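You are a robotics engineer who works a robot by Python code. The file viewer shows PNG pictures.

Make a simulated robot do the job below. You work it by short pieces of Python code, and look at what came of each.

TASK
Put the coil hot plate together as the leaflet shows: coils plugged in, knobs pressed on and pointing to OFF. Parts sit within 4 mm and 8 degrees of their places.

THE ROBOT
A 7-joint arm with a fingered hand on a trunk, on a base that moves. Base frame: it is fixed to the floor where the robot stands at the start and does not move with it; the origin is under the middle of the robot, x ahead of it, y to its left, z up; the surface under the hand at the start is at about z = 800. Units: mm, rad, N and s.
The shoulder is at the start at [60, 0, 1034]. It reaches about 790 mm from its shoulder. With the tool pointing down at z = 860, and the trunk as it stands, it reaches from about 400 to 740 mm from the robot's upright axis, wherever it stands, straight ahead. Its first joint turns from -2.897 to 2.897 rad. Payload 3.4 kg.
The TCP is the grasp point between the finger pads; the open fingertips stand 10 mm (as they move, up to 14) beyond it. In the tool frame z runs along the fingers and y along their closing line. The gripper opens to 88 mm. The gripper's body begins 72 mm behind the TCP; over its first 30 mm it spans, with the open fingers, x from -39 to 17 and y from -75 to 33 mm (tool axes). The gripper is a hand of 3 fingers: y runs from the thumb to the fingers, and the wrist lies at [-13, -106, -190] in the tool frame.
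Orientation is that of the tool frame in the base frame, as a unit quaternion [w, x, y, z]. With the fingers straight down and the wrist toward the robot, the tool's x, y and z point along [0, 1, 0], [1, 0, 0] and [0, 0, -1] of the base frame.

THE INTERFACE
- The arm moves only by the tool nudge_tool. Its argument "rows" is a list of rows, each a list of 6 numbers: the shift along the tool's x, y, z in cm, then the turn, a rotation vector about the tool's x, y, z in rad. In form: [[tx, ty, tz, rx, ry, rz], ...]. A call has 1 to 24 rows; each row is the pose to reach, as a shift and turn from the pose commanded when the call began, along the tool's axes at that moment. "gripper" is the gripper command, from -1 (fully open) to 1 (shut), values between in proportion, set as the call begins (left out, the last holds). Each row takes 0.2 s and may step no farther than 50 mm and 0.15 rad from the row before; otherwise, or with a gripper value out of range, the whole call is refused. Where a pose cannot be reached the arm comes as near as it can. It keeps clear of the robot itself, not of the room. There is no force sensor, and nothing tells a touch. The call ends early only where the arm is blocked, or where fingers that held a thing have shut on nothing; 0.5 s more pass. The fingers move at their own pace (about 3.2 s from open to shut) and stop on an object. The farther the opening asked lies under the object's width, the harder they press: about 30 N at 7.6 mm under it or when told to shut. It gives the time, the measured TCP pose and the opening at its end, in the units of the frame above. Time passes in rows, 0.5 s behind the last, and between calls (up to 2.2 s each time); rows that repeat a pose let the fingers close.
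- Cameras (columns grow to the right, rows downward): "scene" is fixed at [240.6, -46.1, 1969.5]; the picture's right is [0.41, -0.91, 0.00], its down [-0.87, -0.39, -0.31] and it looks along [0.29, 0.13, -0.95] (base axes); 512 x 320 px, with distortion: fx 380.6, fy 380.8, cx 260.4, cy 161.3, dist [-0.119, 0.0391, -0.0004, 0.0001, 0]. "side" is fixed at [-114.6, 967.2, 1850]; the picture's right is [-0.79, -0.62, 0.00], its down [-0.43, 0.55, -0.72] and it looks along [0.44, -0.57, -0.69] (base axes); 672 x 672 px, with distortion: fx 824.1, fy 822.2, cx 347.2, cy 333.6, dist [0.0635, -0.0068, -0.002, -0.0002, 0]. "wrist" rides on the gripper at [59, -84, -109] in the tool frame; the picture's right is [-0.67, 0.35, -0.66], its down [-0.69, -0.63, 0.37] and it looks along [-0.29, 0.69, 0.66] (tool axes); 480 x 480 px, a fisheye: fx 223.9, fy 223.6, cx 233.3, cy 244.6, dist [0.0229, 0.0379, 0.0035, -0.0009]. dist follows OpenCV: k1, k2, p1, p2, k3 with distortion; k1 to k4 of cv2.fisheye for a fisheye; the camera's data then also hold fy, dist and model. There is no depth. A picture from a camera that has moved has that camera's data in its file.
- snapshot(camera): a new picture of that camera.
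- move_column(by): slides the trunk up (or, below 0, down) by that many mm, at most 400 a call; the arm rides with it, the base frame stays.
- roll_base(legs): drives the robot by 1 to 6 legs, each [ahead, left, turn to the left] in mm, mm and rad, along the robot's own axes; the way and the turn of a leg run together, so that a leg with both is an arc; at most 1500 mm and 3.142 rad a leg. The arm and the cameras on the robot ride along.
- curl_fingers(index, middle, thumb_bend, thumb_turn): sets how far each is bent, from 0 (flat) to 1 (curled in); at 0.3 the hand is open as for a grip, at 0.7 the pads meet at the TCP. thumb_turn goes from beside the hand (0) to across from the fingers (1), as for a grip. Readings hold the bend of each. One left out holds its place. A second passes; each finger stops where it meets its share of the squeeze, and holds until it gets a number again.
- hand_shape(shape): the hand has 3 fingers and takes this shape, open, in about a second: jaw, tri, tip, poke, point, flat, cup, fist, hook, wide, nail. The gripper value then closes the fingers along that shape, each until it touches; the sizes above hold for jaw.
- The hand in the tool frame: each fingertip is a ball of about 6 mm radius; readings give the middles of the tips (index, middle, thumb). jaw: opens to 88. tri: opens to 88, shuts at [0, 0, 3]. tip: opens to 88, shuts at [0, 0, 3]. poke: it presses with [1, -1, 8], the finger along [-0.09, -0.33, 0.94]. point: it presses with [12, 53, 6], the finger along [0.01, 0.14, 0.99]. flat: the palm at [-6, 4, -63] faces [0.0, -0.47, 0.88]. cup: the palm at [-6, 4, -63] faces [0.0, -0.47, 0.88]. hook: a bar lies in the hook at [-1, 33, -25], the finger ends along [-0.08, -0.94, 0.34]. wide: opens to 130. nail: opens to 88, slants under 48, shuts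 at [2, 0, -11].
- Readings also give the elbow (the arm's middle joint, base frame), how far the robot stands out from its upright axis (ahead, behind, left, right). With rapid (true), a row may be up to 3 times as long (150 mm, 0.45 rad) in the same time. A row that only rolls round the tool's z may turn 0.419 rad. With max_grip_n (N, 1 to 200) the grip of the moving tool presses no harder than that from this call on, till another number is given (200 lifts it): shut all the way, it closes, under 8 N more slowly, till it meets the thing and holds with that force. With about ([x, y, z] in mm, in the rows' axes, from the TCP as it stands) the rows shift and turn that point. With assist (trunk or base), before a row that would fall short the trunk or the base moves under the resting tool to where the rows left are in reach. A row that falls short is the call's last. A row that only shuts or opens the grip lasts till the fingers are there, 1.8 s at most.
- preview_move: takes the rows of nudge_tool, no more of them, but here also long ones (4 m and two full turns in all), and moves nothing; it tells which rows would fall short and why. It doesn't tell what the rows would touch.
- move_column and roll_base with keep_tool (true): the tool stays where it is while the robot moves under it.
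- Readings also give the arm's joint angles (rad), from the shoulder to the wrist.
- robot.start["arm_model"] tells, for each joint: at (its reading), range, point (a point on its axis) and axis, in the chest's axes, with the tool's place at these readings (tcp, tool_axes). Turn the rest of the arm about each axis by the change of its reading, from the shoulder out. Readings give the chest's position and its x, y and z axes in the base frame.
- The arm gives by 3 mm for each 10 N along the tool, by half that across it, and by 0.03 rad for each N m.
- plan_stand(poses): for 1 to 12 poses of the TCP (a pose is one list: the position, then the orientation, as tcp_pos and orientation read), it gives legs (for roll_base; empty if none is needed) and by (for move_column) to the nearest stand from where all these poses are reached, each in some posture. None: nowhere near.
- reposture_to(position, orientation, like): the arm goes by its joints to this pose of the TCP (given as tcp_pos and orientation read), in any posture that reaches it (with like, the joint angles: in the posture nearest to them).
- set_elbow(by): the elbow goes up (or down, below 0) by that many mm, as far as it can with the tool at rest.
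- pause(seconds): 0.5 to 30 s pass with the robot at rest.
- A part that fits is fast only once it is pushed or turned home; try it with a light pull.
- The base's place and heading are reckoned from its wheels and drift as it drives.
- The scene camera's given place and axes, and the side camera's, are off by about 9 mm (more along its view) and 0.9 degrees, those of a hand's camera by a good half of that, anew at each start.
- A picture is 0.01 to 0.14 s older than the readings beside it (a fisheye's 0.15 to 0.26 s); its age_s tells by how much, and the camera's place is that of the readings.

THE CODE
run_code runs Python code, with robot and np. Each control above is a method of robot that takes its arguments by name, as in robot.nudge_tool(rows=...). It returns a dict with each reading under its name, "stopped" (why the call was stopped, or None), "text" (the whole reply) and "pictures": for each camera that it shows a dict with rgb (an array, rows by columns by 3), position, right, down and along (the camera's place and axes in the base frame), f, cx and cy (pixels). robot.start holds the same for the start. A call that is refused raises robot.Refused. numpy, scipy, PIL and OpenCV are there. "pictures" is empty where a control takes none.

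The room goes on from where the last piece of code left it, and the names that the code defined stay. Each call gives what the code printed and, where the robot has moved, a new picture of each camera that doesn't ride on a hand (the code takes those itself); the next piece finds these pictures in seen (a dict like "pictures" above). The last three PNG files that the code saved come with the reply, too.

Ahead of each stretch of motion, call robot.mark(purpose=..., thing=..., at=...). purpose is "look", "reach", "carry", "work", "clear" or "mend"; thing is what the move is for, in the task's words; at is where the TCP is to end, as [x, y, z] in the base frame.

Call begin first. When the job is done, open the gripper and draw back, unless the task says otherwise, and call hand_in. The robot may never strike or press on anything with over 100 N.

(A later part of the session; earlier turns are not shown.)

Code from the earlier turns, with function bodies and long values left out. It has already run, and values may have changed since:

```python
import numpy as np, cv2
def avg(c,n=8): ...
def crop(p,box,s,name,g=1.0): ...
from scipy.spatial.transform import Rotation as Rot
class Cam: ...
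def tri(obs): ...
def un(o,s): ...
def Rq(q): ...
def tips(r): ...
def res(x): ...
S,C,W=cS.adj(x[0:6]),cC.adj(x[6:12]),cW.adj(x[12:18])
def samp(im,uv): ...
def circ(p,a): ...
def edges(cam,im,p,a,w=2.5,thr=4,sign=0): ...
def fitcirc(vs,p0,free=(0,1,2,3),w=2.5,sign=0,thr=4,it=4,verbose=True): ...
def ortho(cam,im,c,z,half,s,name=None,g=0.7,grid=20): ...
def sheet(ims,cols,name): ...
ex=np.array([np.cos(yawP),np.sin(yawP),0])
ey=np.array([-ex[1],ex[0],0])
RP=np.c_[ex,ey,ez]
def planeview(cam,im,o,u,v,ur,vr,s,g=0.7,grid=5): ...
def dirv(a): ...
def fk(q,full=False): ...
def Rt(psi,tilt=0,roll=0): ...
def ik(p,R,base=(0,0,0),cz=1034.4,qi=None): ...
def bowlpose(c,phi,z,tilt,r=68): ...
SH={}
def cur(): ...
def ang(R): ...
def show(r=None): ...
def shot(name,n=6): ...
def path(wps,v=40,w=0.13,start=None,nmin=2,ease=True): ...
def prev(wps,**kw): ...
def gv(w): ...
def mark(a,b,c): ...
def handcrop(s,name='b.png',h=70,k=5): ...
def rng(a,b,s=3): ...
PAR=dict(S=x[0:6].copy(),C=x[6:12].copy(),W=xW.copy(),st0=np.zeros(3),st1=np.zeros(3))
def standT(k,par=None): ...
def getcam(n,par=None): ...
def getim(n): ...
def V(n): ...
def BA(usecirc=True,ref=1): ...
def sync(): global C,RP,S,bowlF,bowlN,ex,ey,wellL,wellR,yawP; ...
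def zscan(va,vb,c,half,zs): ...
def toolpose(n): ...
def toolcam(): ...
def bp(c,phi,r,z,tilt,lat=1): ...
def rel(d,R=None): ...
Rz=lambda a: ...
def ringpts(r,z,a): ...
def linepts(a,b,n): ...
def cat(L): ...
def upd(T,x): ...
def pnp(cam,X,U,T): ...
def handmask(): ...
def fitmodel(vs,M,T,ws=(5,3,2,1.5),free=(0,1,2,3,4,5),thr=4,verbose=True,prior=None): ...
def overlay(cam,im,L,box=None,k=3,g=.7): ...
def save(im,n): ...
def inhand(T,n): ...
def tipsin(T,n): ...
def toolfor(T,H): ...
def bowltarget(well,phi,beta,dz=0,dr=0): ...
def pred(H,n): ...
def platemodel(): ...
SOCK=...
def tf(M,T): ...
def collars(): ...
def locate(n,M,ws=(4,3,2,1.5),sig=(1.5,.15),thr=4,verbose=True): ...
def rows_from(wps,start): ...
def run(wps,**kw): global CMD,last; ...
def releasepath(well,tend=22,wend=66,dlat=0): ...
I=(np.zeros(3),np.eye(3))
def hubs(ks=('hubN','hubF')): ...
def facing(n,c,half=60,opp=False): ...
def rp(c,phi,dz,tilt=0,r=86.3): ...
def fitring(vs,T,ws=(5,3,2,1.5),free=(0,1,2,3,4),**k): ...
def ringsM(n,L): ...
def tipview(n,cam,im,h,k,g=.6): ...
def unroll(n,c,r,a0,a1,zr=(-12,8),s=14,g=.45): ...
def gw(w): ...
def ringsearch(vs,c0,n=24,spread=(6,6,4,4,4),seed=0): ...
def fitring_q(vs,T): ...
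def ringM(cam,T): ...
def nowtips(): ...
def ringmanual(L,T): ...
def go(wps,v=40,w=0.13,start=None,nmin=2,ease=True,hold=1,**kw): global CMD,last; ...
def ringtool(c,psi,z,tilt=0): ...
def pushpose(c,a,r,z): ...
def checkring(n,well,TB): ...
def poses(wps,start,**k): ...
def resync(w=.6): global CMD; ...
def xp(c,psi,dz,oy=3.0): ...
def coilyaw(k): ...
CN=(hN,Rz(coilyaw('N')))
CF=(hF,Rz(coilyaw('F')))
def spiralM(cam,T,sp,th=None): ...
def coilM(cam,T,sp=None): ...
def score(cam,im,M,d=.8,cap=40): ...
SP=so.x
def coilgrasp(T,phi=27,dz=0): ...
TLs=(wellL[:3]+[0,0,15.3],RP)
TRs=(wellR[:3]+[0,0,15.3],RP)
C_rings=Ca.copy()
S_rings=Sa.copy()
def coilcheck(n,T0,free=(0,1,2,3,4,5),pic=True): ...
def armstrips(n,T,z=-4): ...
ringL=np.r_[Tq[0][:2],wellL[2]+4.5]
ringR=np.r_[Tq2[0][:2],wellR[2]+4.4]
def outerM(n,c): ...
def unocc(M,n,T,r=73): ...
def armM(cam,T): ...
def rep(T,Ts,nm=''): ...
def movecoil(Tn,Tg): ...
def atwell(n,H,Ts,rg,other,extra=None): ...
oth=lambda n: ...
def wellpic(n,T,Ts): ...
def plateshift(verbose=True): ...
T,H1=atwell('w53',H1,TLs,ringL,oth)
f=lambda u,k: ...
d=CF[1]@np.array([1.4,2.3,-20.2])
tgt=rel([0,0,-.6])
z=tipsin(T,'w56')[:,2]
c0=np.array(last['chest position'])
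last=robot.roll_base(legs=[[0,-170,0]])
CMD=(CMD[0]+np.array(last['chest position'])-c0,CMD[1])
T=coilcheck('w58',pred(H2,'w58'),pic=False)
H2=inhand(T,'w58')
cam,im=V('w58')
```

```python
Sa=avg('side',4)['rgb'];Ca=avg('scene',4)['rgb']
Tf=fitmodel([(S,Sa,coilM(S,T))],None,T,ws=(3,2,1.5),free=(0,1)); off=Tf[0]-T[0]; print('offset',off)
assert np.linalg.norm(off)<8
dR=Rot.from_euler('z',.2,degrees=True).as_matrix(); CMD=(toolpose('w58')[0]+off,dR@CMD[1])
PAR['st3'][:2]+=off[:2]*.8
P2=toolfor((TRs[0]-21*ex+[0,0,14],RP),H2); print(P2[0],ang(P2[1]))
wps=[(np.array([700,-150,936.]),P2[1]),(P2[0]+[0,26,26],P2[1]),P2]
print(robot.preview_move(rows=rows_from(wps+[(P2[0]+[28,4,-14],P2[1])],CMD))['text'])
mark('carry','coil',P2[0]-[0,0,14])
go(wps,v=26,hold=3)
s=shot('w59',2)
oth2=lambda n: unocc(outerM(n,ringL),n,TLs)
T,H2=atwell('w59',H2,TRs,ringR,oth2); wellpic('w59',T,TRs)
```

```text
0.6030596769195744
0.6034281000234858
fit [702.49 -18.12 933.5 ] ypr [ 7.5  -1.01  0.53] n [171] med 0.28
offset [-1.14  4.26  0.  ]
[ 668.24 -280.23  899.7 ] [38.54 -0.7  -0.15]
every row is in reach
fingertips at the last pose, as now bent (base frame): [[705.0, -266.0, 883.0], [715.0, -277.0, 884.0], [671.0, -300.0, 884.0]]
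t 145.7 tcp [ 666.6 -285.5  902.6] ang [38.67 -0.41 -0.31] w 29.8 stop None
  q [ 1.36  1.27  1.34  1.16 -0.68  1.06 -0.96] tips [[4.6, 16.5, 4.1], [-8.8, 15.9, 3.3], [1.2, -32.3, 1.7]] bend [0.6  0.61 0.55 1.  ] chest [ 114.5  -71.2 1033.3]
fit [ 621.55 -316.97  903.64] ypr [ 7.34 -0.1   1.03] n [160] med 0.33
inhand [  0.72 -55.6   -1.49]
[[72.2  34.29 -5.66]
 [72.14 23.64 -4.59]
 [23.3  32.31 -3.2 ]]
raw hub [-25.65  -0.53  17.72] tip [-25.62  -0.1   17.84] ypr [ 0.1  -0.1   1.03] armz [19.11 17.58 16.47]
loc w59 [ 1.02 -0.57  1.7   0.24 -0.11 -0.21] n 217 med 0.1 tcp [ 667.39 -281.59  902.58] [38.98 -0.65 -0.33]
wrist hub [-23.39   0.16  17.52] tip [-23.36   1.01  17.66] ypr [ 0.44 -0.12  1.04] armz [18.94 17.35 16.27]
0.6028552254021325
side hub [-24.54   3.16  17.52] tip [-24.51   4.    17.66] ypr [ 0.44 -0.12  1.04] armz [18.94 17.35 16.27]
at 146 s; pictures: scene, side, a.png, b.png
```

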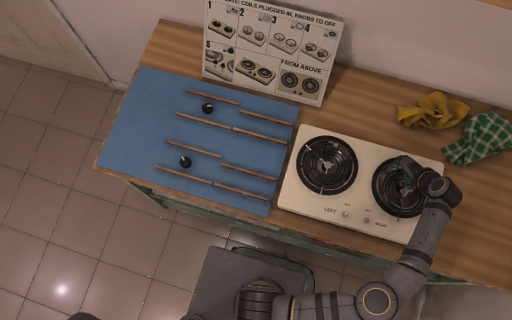

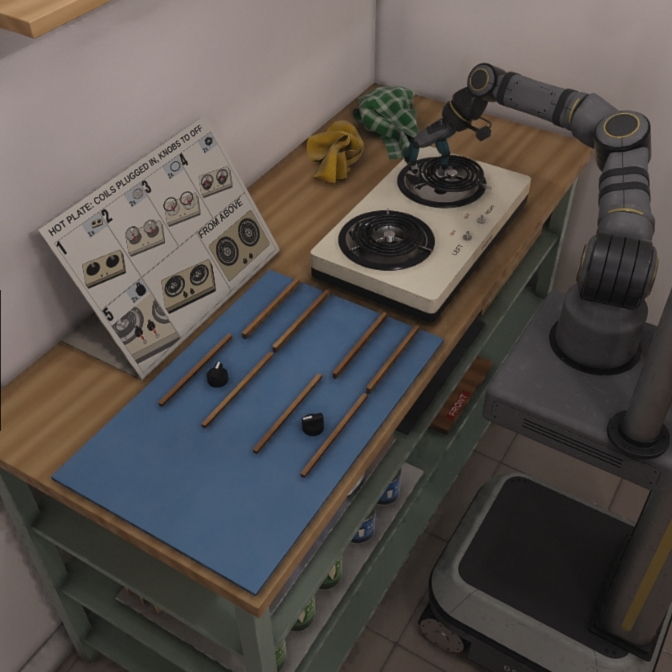

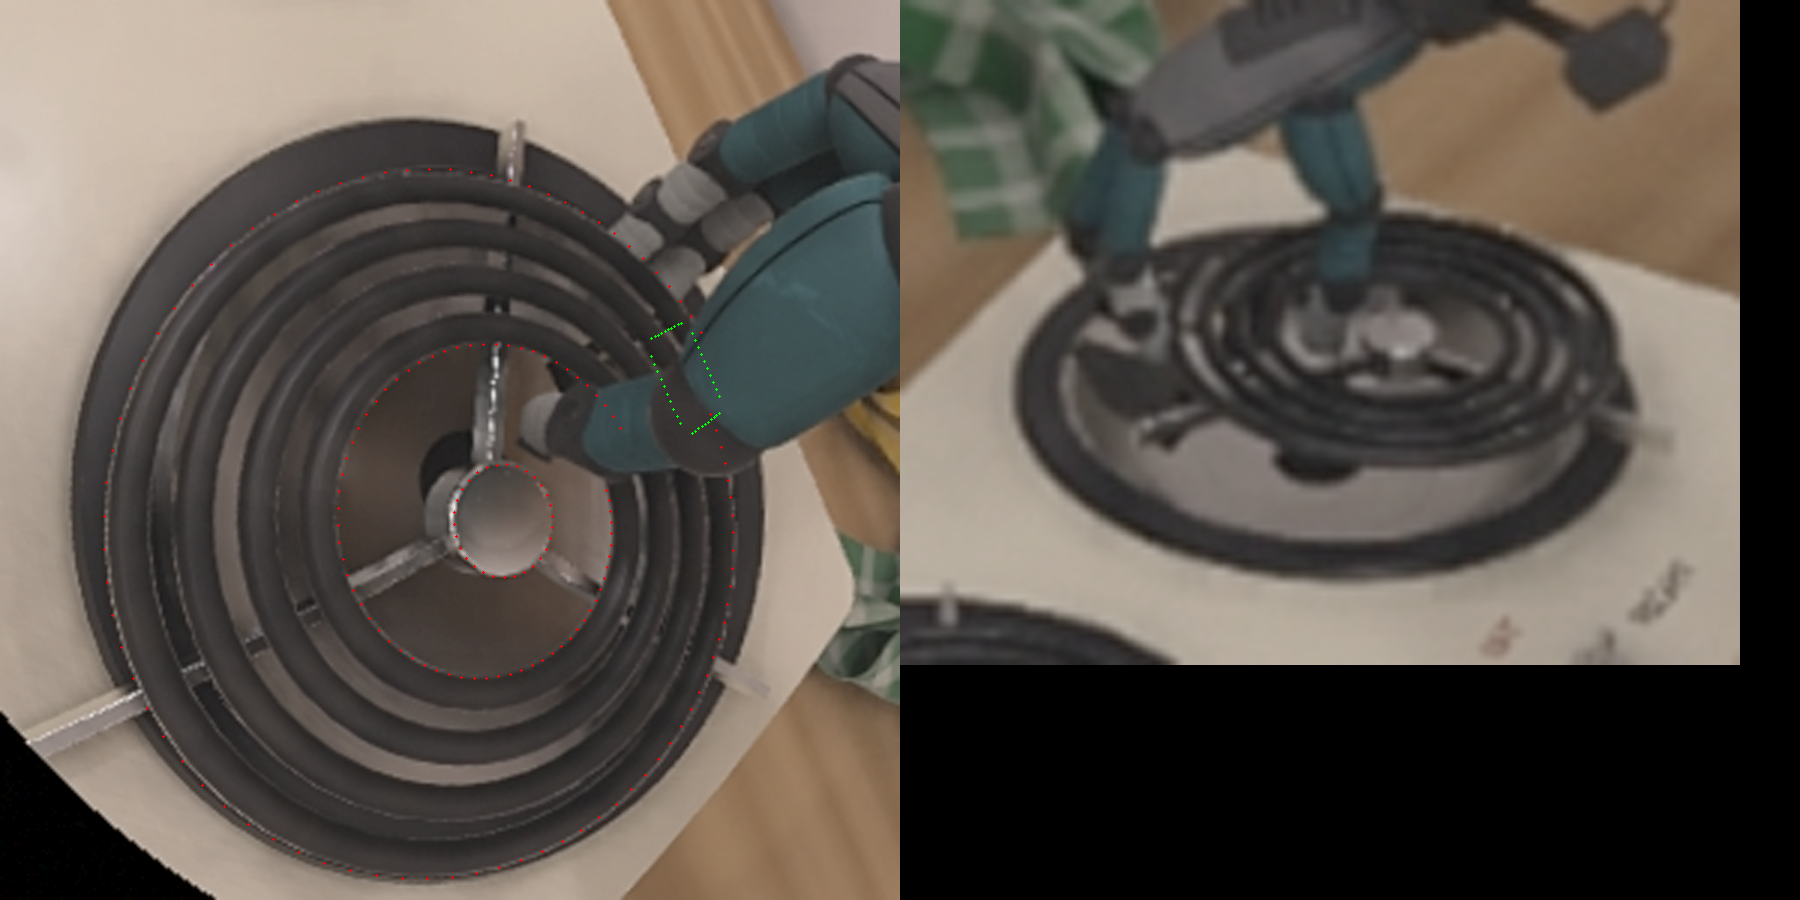

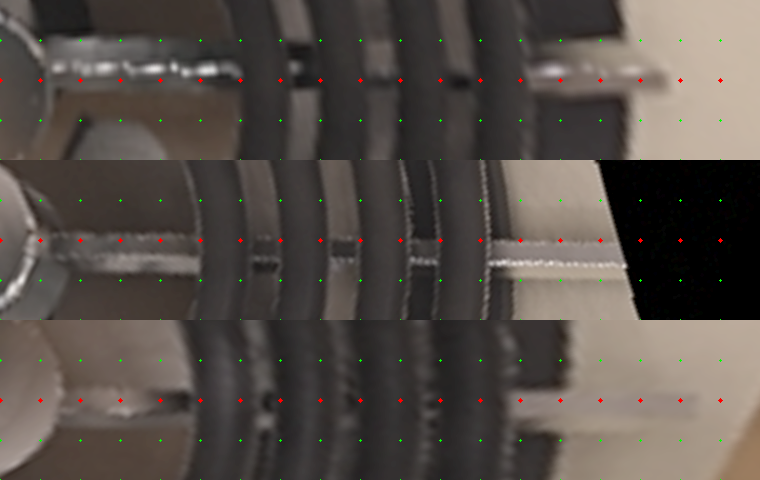

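```python
def fullM(cam,T,n=None):
    X,t=spiralM(cam,T,SP,np.arange(10,1435,4)); d=(cam.pos-T[0])@T[1]; v=X-d; rr=X*[1,1,0]; rr/=np.linalg.norm(rr,axis=1)[:,None]
    ok=np.degrees(np.arctan2(abs((v*rr).sum(1)),abs(v[:,2])))<38
    L=[(X[ok],t[ok]),coilM(cam,T)]
    for a in (60,180,-60):
        for sg in ([-np.sign(d@dirv(a+90))]):
            o=sg*1.5*dirv(a+90)+[0,0,-4]; L.append(linepts(70*dirv(a)+o,92*dirv(a)+o,24))
        L.append(linepts(90*dirv(a)+[0,0,-4]-dirv(a+90),90*dirv(a)+[0,0,-4]+dirv(a+90),8))
    M=cat(L)
    if cam.fish:
        u=cam.proj(M[0]); poly=np.array([(190,308),(235,300),(248,278),(218,262),(240,225),(330,225),(330,330),(268,345),(215,345),(188,335)],np.float32)
        ok=np.array([cv2.pointPolygonTest(poly,(float(a),float(b)),False)<0 for a,b in u]); M=(M[0][ok],M[1][ok])
    return M
def coilfit(n,T0):
    cam=getcam(n); T=fitmodel([V(n)],coilM(cam,T0),T0,ws=(5,3,2),free=(0,1,2,3,4),verbose=False)
    return fitmodel([V(n)],fullM(cam,T),T,ws=(2.5,2,1.5,1.5,1.2),thr=2,verbose=False)
for k,Ts in [('w45',CN),('w46',CN),('w55',CF),('w56',CF)]: rep(coilfit(k,Ts),Ts,k)
for k in ['w49','w50','w51','w52','w53']: Tk=coilfit(k,pred(H1,k)); rep(Tk,TLs,k); print('    ',inhand(Tk,k)[0],tipsin(Tk,k).round(1).tolist())
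T=coilfit('w59',T); rep(T,TRs); H2=inhand(T,'w59'); save(armstrips('w59',T),'b.png')
```

```text
w45 hub [-0.58 -0.53 -1.46] tip [-0.48 -0.37 -1.07] ypr [ 0.1  -0.33  0.16] armz [-1.01 -1.95 -1.42]
w46 hub [-2.2  -2.28 -0.95] tip [-2.13 -2.13 -0.7 ] ypr [ 0.13 -0.21 -0.01] armz [-0.81 -1.27 -0.78]
w55 hub [ 0.93 -1.57 -1.66] tip [ 0.92 -1.53 -1.7 ] ypr [0.01 0.03 0.11] armz [-1.54 -1.61 -1.83]
w56 hub [ 0.93 -0.18  0.15] tip [ 0.88  0.02 -0.03] ypr [0.14 0.15 0.12] armz [ 0.19  0.36 -0.11]
w49 hub [-18.29  -0.67   0.56] tip [-18.34  -0.56   0.37] ypr [ 0.19  0.16 -0.36] armz [-0.03  0.8   0.9 ]
     [  0.42 -54.93  -1.68] [[71.9, 34.9, -5.3], [72.7, 23.0, -4.2], [24.0, 31.9, -3.5]]
w50 hub [-11.74   1.58   1.59] tip [-12.05   0.17   0.47] ypr [-1.04  0.94 -0.59] armz [0.13 2.98 1.65]
     [  1.71 -54.79  -2.38] [[72.4, 34.7, -5.0], [72.9, 23.1, -3.9], [23.9, 29.9, -3.9]]
w51 hub [ 0.03 -0.23  1.03] tip [-0.02 -1.06  0.84] ypr [-0.57  0.16 -0.49] armz [0.28 1.27 1.53]
     [  1.39 -55.6   -2.03] [[71.6, 34.7, -5.5], [72.4, 23.3, -5.3], [22.9, 29.6, -4.4]]
w52 hub [ 0.15 -0.49  0.82] tip [ 0.35 -0.74  1.61] ypr [-0.03 -0.66 -0.68] armz [ 0.44 -0.15  2.18]
     [  1.17 -56.61  -2.07] [[71.6, 34.6, -4.2], [72.1, 22.2, -5.7], [22.8, 27.6, -5.8]]
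w53 hub [-0.04 -0.7   0.69] tip [ 0.18 -0.75  1.55] ypr [ 0.13 -0.72 -0.66] armz [ 0.38 -0.37  2.07]
     [ -1.07 -54.32  -1.99] [[72.7, 35.7, -5.4], [72.3, 24.2, -6.3], [23.1, 30.4, -5.5]]
 hub [-23.5    0.36  17.06] tip [-23.15  -0.33  18.45] ypr [-0.39 -1.16 -0.74] armz [16.97 15.34 18.88]
at 146 s; pictures: b.png
```

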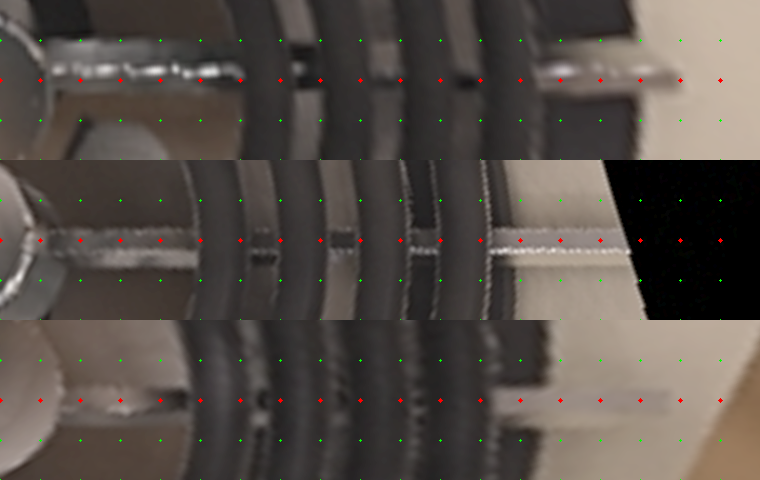

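```python
for k in ('w37','w9'):
    Tk=fitmodel([V(k)],SOCK,(wellR[:3],RP),free=(0,1)); print(k,'sock',(Tk[0]-wellR[:3])@RP)
Tw=fitring([V('w37')],(ringR,np.eye(3)),free=(0,1)); print('ring',(Tw[0]-wellR[:3])@RP)
def atwell(n,H,Ts,rg,other):
    s=shot(n,4); T=coilfit(n,pred(H,n)); H=inhand(T,n); print('inhand',H[0],tipsin(T,n).round(1).tolist())
    M=cat([unocc(outerM(n,rg),n,T),other(n)]); locate(n,M,ws=(6,4,3,2,1.5),sig=(2,.2)); T=pred(H,n); rep(T,Ts,'wrist'); print('tcp-cmd',(toolpose(n)[0]-CMD[0])@RP)
    Sa=np.mean([robot.snapshot(camera='side')['pictures']['side']['rgb'] for i in range(4)],0).round().astype(np.uint8); s['S']=Sa
    Tf=fitmodel([(S,Sa,coilM(S,T))],None,T,ws=(2,1.5),free=(0,1),verbose=False); rep(Tf,Ts,'side')
    return T,H
tgt=movecoil((T[0]+.5*ey,T[1]),(TRs[0]+RP@[-18.5,0,1.2],RP)); print(tgt[0]-CMD[0],ang(tgt[1]))
mark('carry','coil',tgt[0])
go([tgt],v=7,hold=2)
T,H2=atwell('w60',H2,TRs,ringR,oth2); wellpic('w60',T,TRs)
```

```text
fit [ 646.28 -314.47  870.62] ypr [7.24 0.   0.  ] n [40] med 0.4
w37 sock [-0.8  -1.17  0.  ]
fit [ 646.04 -314.75  870.62] ypr [7.24 0.   0.  ] n [39] med 0.27
w9 sock [-1.08 -1.42  0.  ]
fit [ 646.95 -314.43  875.02] ypr [0. 0. 0.] n [154] med 0.34
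ring [-0.13 -1.21  4.4 ]
[  4.74   0.12 -16.46] [38.93 -0.1   1.09]
t 147.0 tcp [ 674.1 -284.7  886.4] ang [38.66 -0.01  0.77] w 29.8 stop None
  q [ 1.31  1.3   1.32  1.1  -0.68  1.07 -0.98] tips [[4.6, 16.5, 4.1], [-8.6, 17.5, 2.7], [-0.7, -32.2, 1.8]] bend [0.6  0.6  0.55 1.  ] chest [ 114.3  -71.1 1033.3]
inhand [ -0.51 -55.26  -2.06] [[72.0, 37.4, -5.7], [73.2, 26.9, -4.5], [23.1, 32.9, -3.7]]
loc w60 [-0.29  1.14  1.07  0.26  0.08 -0.05] n 222 med 0.16 tcp [ 673.67 -281.66  885.31] [38.96 -0.26  0.75]
wrist hub [-16.23  -1.58   1.19] tip [-16.27  -3.38   1.13] ypr [-1.52  0.05  0.02] armz [1.18 1.27 1.12]
tcp-cmd [ 0.48 -1.63  2.08]
side hub [-17.53   0.09   1.19] tip [-17.57  -1.7    1.13] ypr [-1.52  0.05  0.02] armz [1.18 1.27 1.12]
at 147 s; pictures: scene, side, a.png, b.png
```

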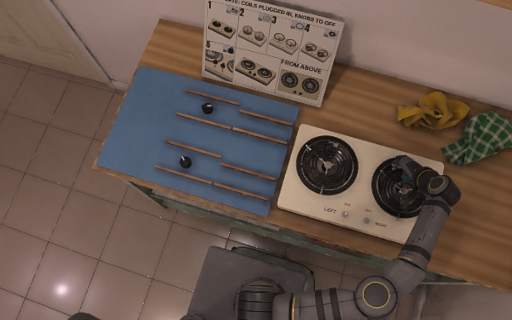

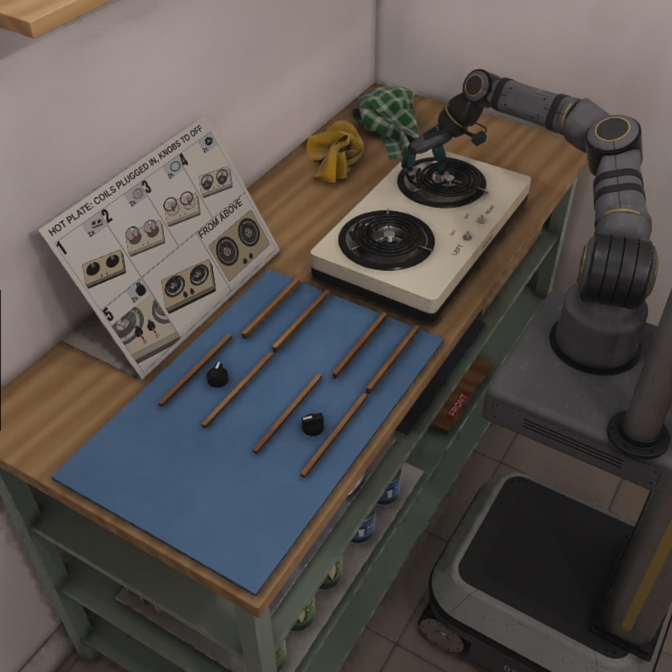

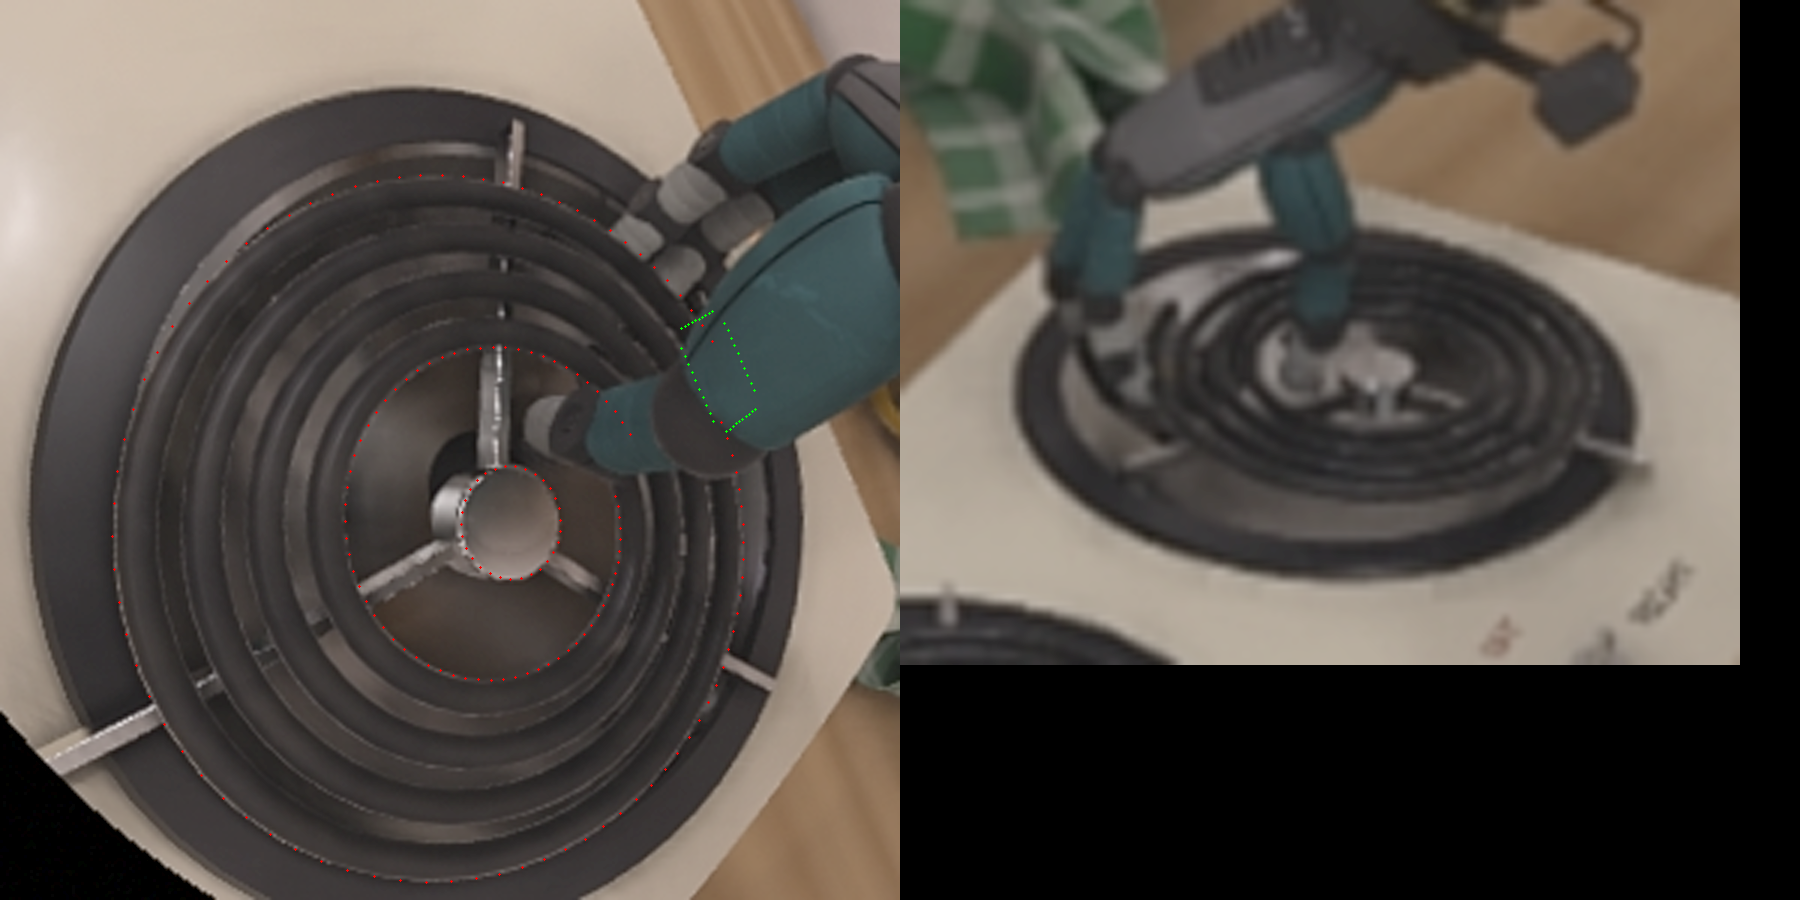

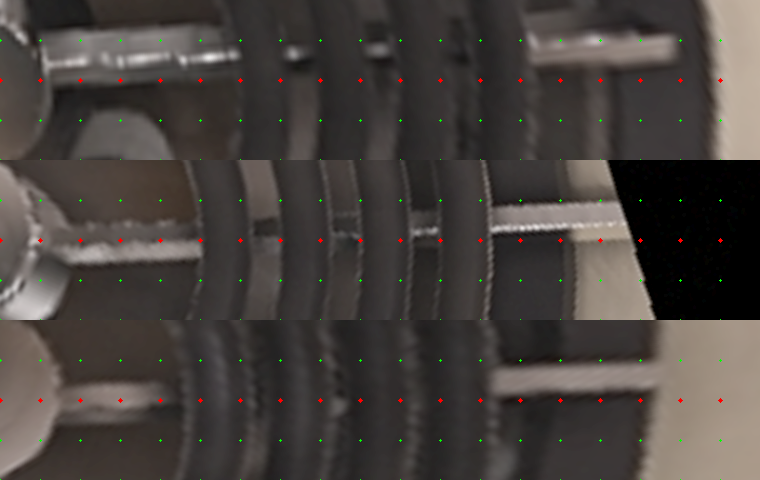

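```python
def fullM2(cam,T):
    M=fullM(cam,T); d=(cam.pos-T[0])@T[1]; L=[M]
    for a in (60,180,-60):
        o=np.sign(d@dirv(a+90))*1.5*dirv(a+90)+[0,0,-4]; L.append(linepts(70*dirv(a)+o,92*dirv(a)+o,16))
    return cat(L)
def edgescore(cam,im,M,T):
    X=M[0]@T[1].T+T[0]; u=cam.proj(X); t=cam.proj(X+.3*M[1]@T[1].T)-u; t/=np.linalg.norm(t,axis=1)[:,None]; nn=np.c_[t[:,1],-t[:,0]]
    pr=samp(im,u[:,None]+np.array([-.9,.9])[None,:,None]*nn[:,None]).astype(float); return np.sqrt(np.linalg.norm(pr[:,0]-pr[:,1],axis=1)).mean()
def coilfit(n,T0):
    cam,im=V(n); T=fitmodel([V(n)],coilM(cam,T0),T0,ws=(5,3,2),free=(0,1,2),verbose=False); out=[]
    for y in (-2,-1,0,1,2):
        for rp in ((0,0),(1,0),(-1,0),(0,1),(0,-1)):
            T1=(T[0],T[1]@Rot.from_euler('ZYX',[y,*rp],degrees=True).as_matrix()); M=fullM2(cam,T1)
            T1=fitmodel([V(n)],M,T1,ws=(2,1.5,1.5,1.2),thr=2,verbose=False); out.append((edgescore(cam,im,fullM2(cam,T1),T1),T1))
    out.sort(key=lambda a:-a[0]); b=[o[1] for o in out[:3]]
    return np.mean([t[0] for t in b],0),Rot.from_matrix([t[1] for t in b]).mean().as_matrix()
T=coilfit('w60',(T[0],T[1]@Rz(2.2) if abs(Rz(2.2)[0,0])>.99 else T[1]@Rz(np.radians(2.2)))); rep(T,TRs); H2=inhand(T,'w60')
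for k in ['w49','w50','w51','w52','w53']: Tk=coilfit(k,pred(H1,k)); rep(Tk,TLs,k)
rep(coilfit('w59',pred(H2,'w59')),TRs,'w59')
Sa=SH['w60']['S'];Ca=avg('scene',6)['rgb']
rep(fitmodel([(S,Sa,coilM(S,T))],None,T,ws=(2,1.5),free=(0,1),verbose=False),TRs,'side')
rep(fitmodel([(C,Ca,coilM(C,T))],None,T,ws=(1.5,1.2),free=(0,1),verbose=False),TRs,'scene')
save(armstrips('w60',T),'b.png')
Tk=fitmodel([V('w37')],SOCK,(wellR[:3],RP),free=(0,1)); cam,im=V('w37'); u=cam.proj(wellR[:3]+60*ex)[0].astype(int)
sheet([overlay(cam,im,[(SOCK,Tk),(ringM(cam,Tw),Tw)],(u[0]-50,u[1]-50,u[0]+50,u[1]+50),8),overlay(*V('w60'),[(SOCK,(wellR[:3],RP))],(190,250,290,350),8,.5)],2,'a.png')
```

```text
hub [-16.17  -1.5    0.7 ] tip [-16.42  -0.67  -0.21] ypr [ 0.73  0.77 -0.12] armz [-0.02  1.84  0.29]
w49 hub [-18.27  -0.69   0.58] tip [-18.34  -0.58   0.32] ypr [ 0.18  0.22 -0.34] armz [-0.02  0.9   0.86]
w50 hub [-11.74   1.59   1.63] tip [-12.04   0.16   0.54] ypr [-1.05  0.91 -0.6 ] armz [0.17 2.98 1.72]
w51 hub [ 0.02 -0.23  1.04] tip [-0.04 -1.06  0.82] ypr [-0.57  0.19 -0.49] armz [0.28 1.32 1.53]
w52 hub [ 0.06 -0.48  0.93] tip [ 0.09 -0.9   1.05] ypr [-0.23 -0.1  -0.48] armz [0.39 0.78 1.62]
w53 hub [-0.11 -0.66  0.72] tip [ 0.04 -0.71  1.31] ypr [ 0.11 -0.49 -0.59] armz [ 0.33 -0.01  1.85]
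w59 hub [-23.49   0.37  17.1 ] tip [-23.18  -0.31  18.36] ypr [-0.39 -1.06 -0.68] armz [17.01 15.53 18.75]
0.6634282084892417
side hub [-17.2   -0.66   0.7 ] tip [-17.44   0.16  -0.21] ypr [ 0.73  0.77 -0.12] armz [-0.02  1.84  0.29]
scene hub [-17.16  -1.27   0.7 ] tip [-17.41  -0.45  -0.21] ypr [ 0.73  0.77 -0.12] armz [-0.02  1.84  0.29]
fit [ 646.28 -314.47  870.62] ypr [7.24 0.   0.  ] n [40] med 0.4
at 147 s; pictures: b.png, a.png
```

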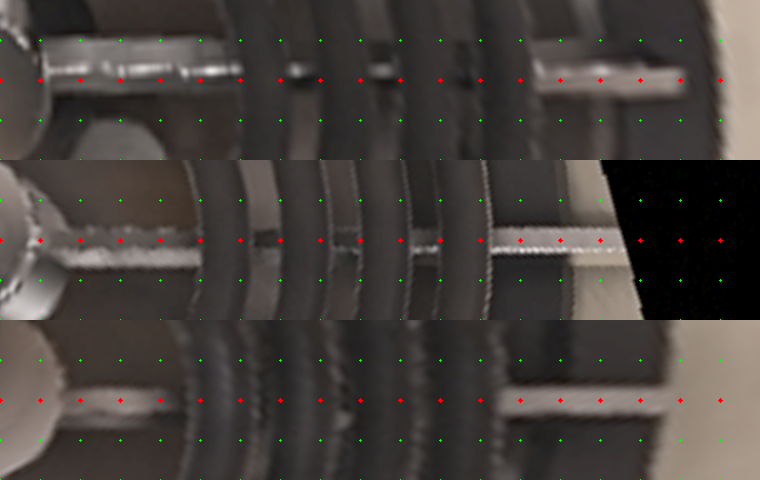

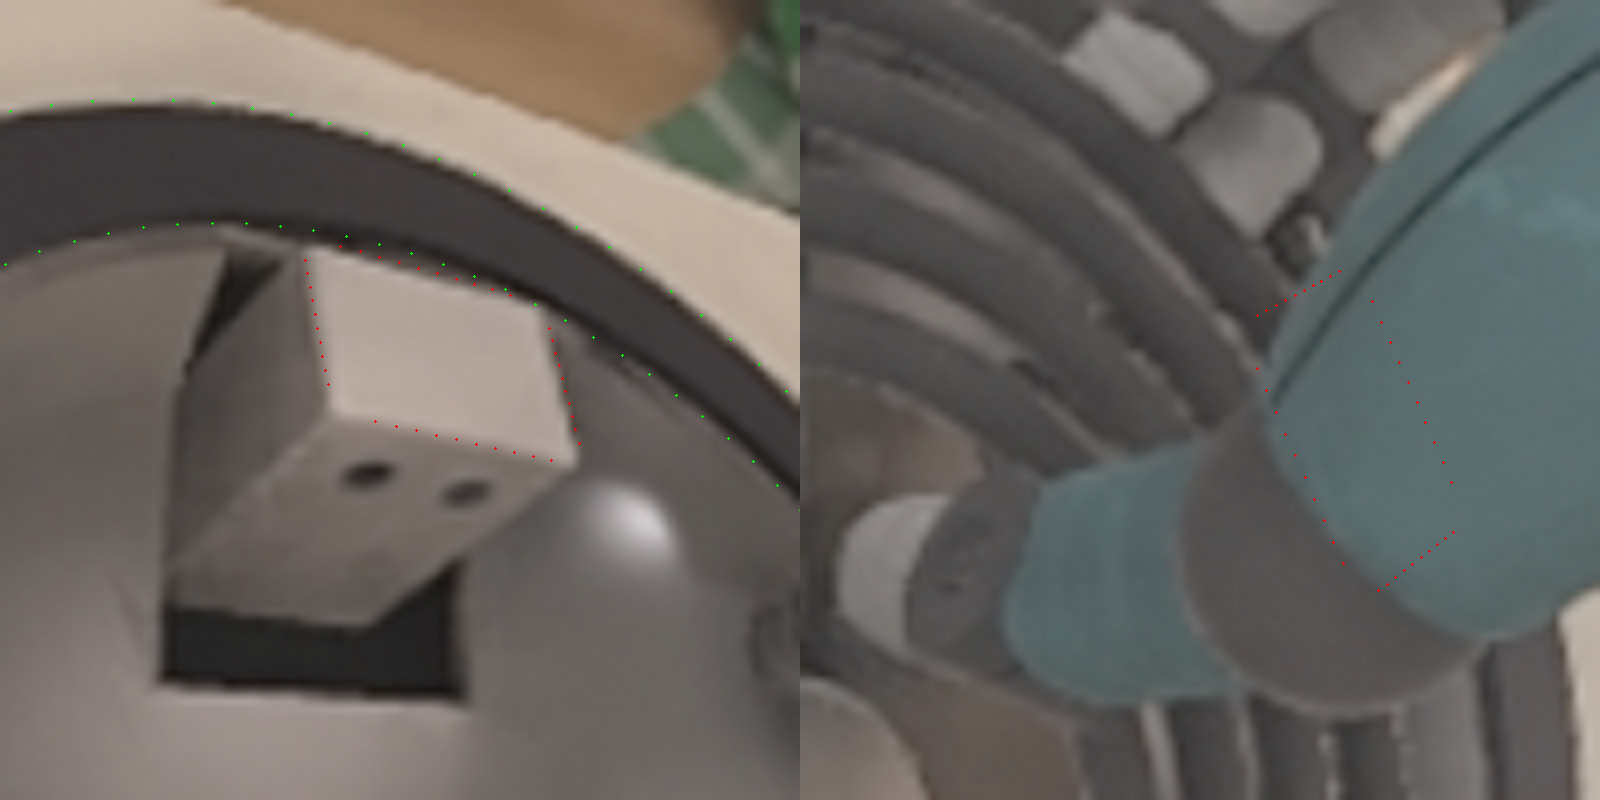

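```python
Tn=(TRs[0]+RP@[-16.6,-1.6,0.7],T[1])
Rm=RP@Rot.from_euler('Y',.3,degrees=True).as_matrix()
W=[movecoil(Tn,(TRs[0]+RP@[x,0,0.7],Rm)) for x in (-16,-13.5,-10.5,-7.5,-5,-5,-5)]
base60=(toolpose('w60')[0]-CMD[0])@RP
mark('work','coil',W[-1][0]+5*ex)
run(W)
T,H2=atwell('w61',H2,TRs,ringR,oth2); wellpic('w61',T,TRs)
```

```text
t 148.5 tcp [ 683.2 -282.7  886.2] ang [38.05 -0.21  0.87] w 30.4 stop None
  q [ 1.27  1.31  1.31  1.04 -0.68  1.07 -0.97] tips [[5.4, 16.1, 3.5], [-8.7, 16.0, 3.0], [0.0, -33.3, 1.7]] bend [0.61 0.61 0.55 1.  ] chest [ 112.3  -71.5 1032.6]
inhand [  0.02 -55.87  -1.71] [[72.2, 36.0, -4.8], [72.4, 24.8, -4.6], [22.6, 31.8, -3.3]]
loc w61 [-0.82  1.   -0.5  -0.11  0.17  0.05] n 195 med 0.11 tcp [ 682.04 -279.7   885.16] [37.97 -0.33  0.75]
wrist hub [-8.98  0.26  0.62] tip [-8.86 -0.96  1.14] ypr [-0.9  -0.43 -0.49] armz [ 0.31 -0.02  1.57]
tcp-cmd [-2.98 -1.75  1.48]
side hub [-7.3   0.5   0.62] tip [-7.18 -0.72  1.14] ypr [-0.9  -0.43 -0.49] armz [ 0.31 -0.02  1.57]
at 149 s; pictures: scene, side, a.png, b.png
```

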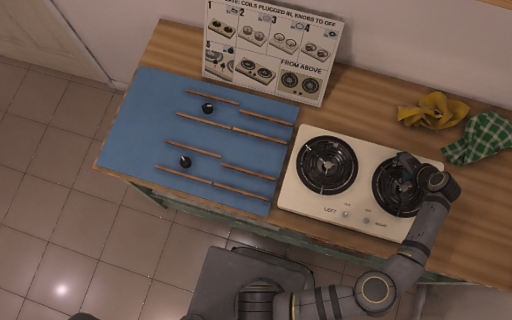

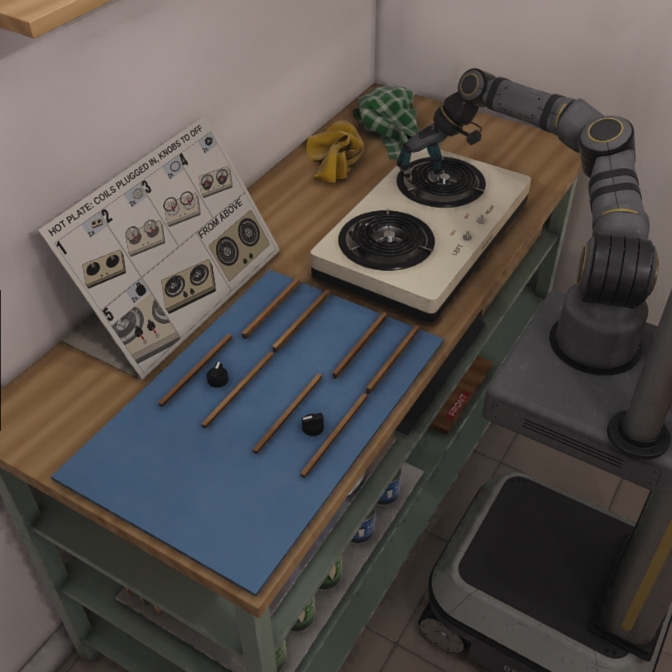

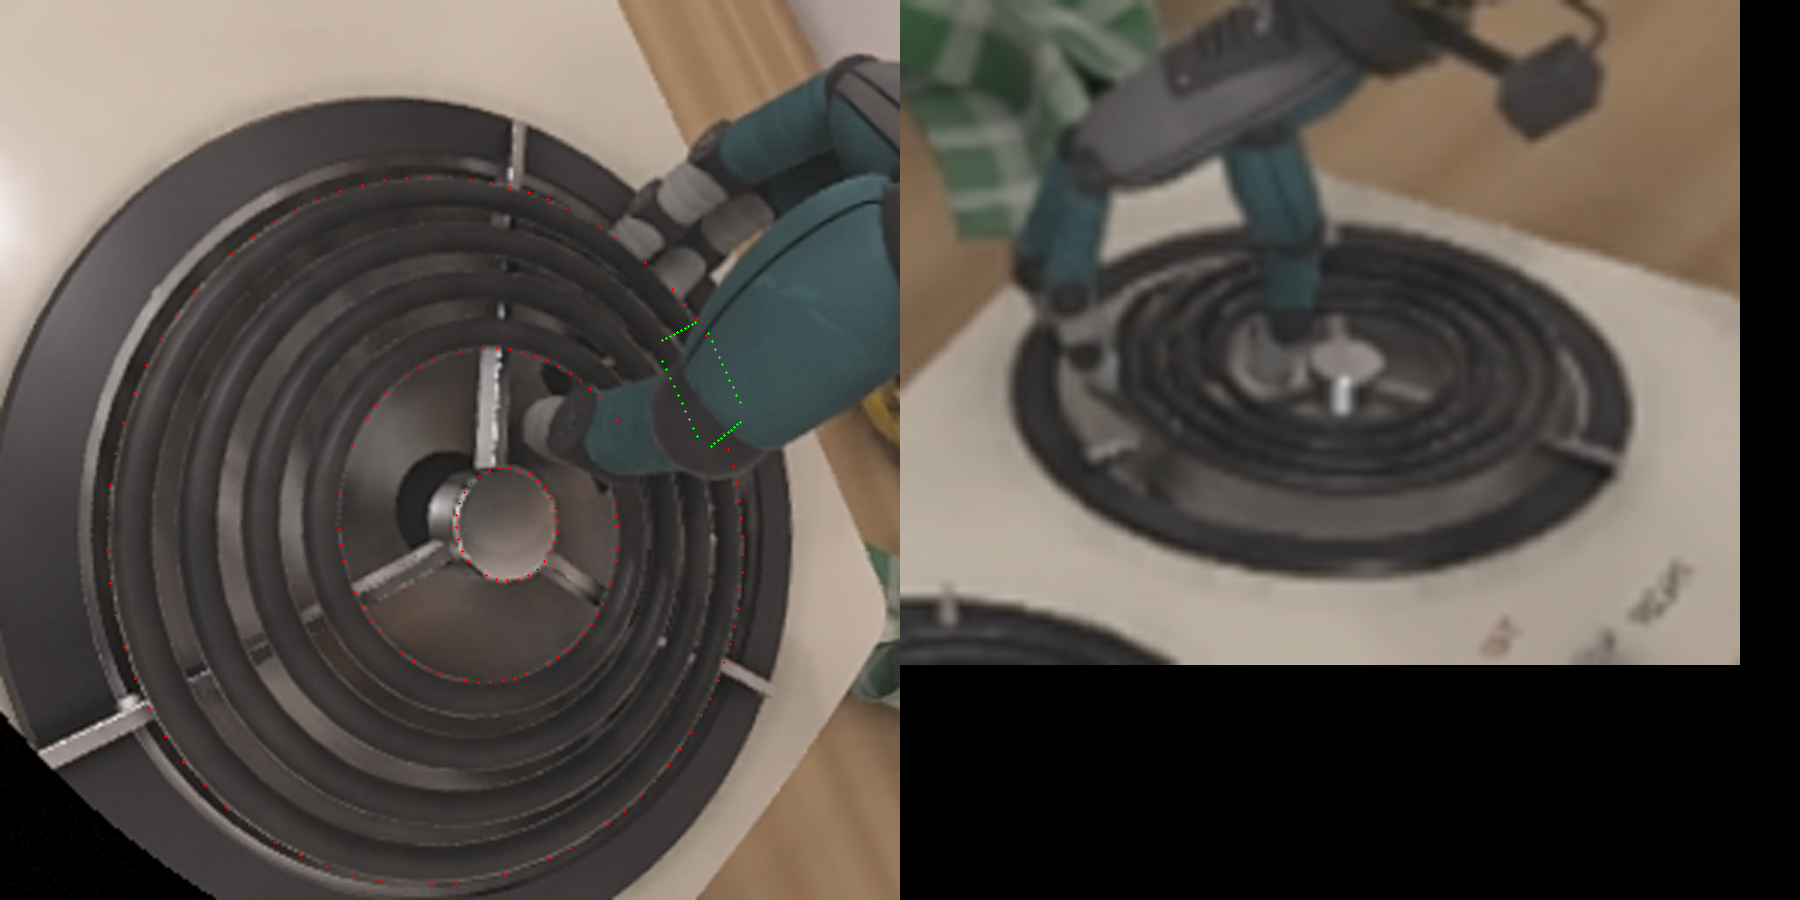

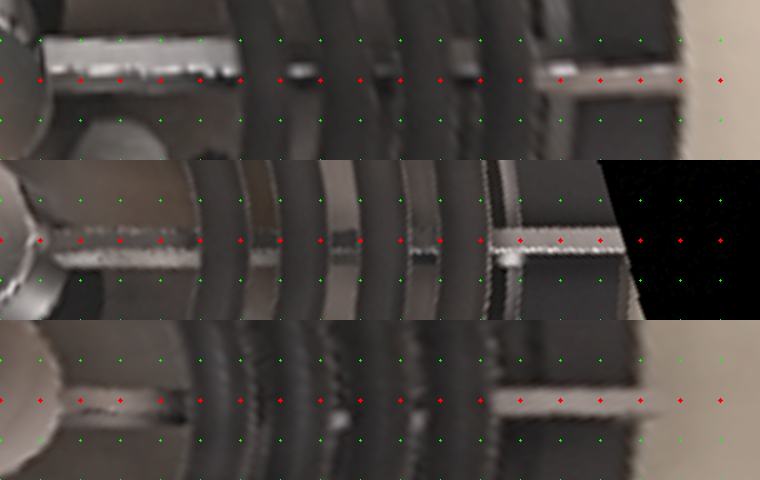

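```python
def ringnow(rg,well):
    Sa=np.mean([robot.snapshot(camera='side')['pictures']['side']['rgb'] for i in range(4)],0).round().astype(np.uint8); Ca=np.mean([robot.snapshot(camera='scene')['pictures']['scene']['rgb'] for i in range(4)],0).round().astype(np.uint8)
    def om(cam):
        d=cam.pos-rg; a=rng(0,360,2); nn=np.c_[np.cos(np.radians(a)),np.sin(np.radians(a))]; fo=(nn@d[:2]-93)*4.4+2*d[2]; return cat([ringpts(94,-4.4,a[fo>0]),ringpts(92,0,a[fo<=0])])
    T0=fitmodel([(S,S_rings,om(S)),(C,C_rings,om(C))],None,(rg,np.eye(3)),ws=(2,1.5,1.2),free=(0,1),verbose=False)
    T1=fitmodel([(S,Sa,om(S)),(C,Ca,om(C))],None,(rg,np.eye(3)),ws=(2,1.5,1.2),free=(0,1),verbose=False); print('ring then',(T0[0]-well[:3])@RP,'now',(T1[0]-well[:3])@RP); return T1[0]
ringnow(ringL,wellL); ringR=ringnow(ringR,wellR)
p0=CMD[0].copy(); R0=Rot.from_euler('z',.4,degrees=True).as_matrix()@CMD[1]
mark('work','coil',p0+RP@[12,0,0])
run([(p0+RP@np.array([x,.4,0]),R0) for x in (3,6,8.5,10.5,12.5,12.5,12.5)])
ringR=ringnow(ringR,wellR)
T,H2=atwell('w62',H2,TRs,ringR,oth2); wellpic('w62',T,TRs)
```

```text
ring then [1.44 0.37 4.5 ] now [2.06 0.82 4.5 ]
ring then [-1.01  0.57  4.4 ] now [0.53 0.33 4.4 ]
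t 150.3 tcp [ 693.6 -280.3  886.2] ang [38.41 -0.06  0.92] w 31.0 stop None
  q [ 1.21  1.33  1.3   0.96 -0.68  1.11 -0.99] tips [[5.2, 14.3, 2.8], [-8.7, 14.3, 2.8], [1.2, -34.8, 2.0]] bend [0.63 0.63 0.52 0.99] chest [ 110.9  -71.8 1034.7]
ring then [-1.01  0.57  4.4 ] now [0.73 0.32 4.4 ]
inhand [  0.79 -58.45  -1.56] [[72.9, 34.9, -4.1], [73.4, 24.0, -4.5], [23.7, 32.6, -3.5]]
loc w62 [-0.06  1.42  1.29  0.25 -0.23 -0.19] n 175 med 0.11 tcp [ 693.88 -278.36  885.06] [38.84 -0.15  0.92]
wrist hub [ 0.78 -1.32  0.57] tip [ 0.91 -1.2   1.07] ypr [ 0.26 -0.43 -0.6 ] armz [ 0.11 -0.07  1.65]
tcp-cmd [-3.56 -2.31  1.38]
side hub [ 0.29 -0.82  0.57] tip [ 0.42 -0.7   1.07] ypr [ 0.26 -0.43 -0.6 ] armz [ 0.11 -0.07  1.65]
at 150 s; pictures: scene, side, a.png, b.png
```

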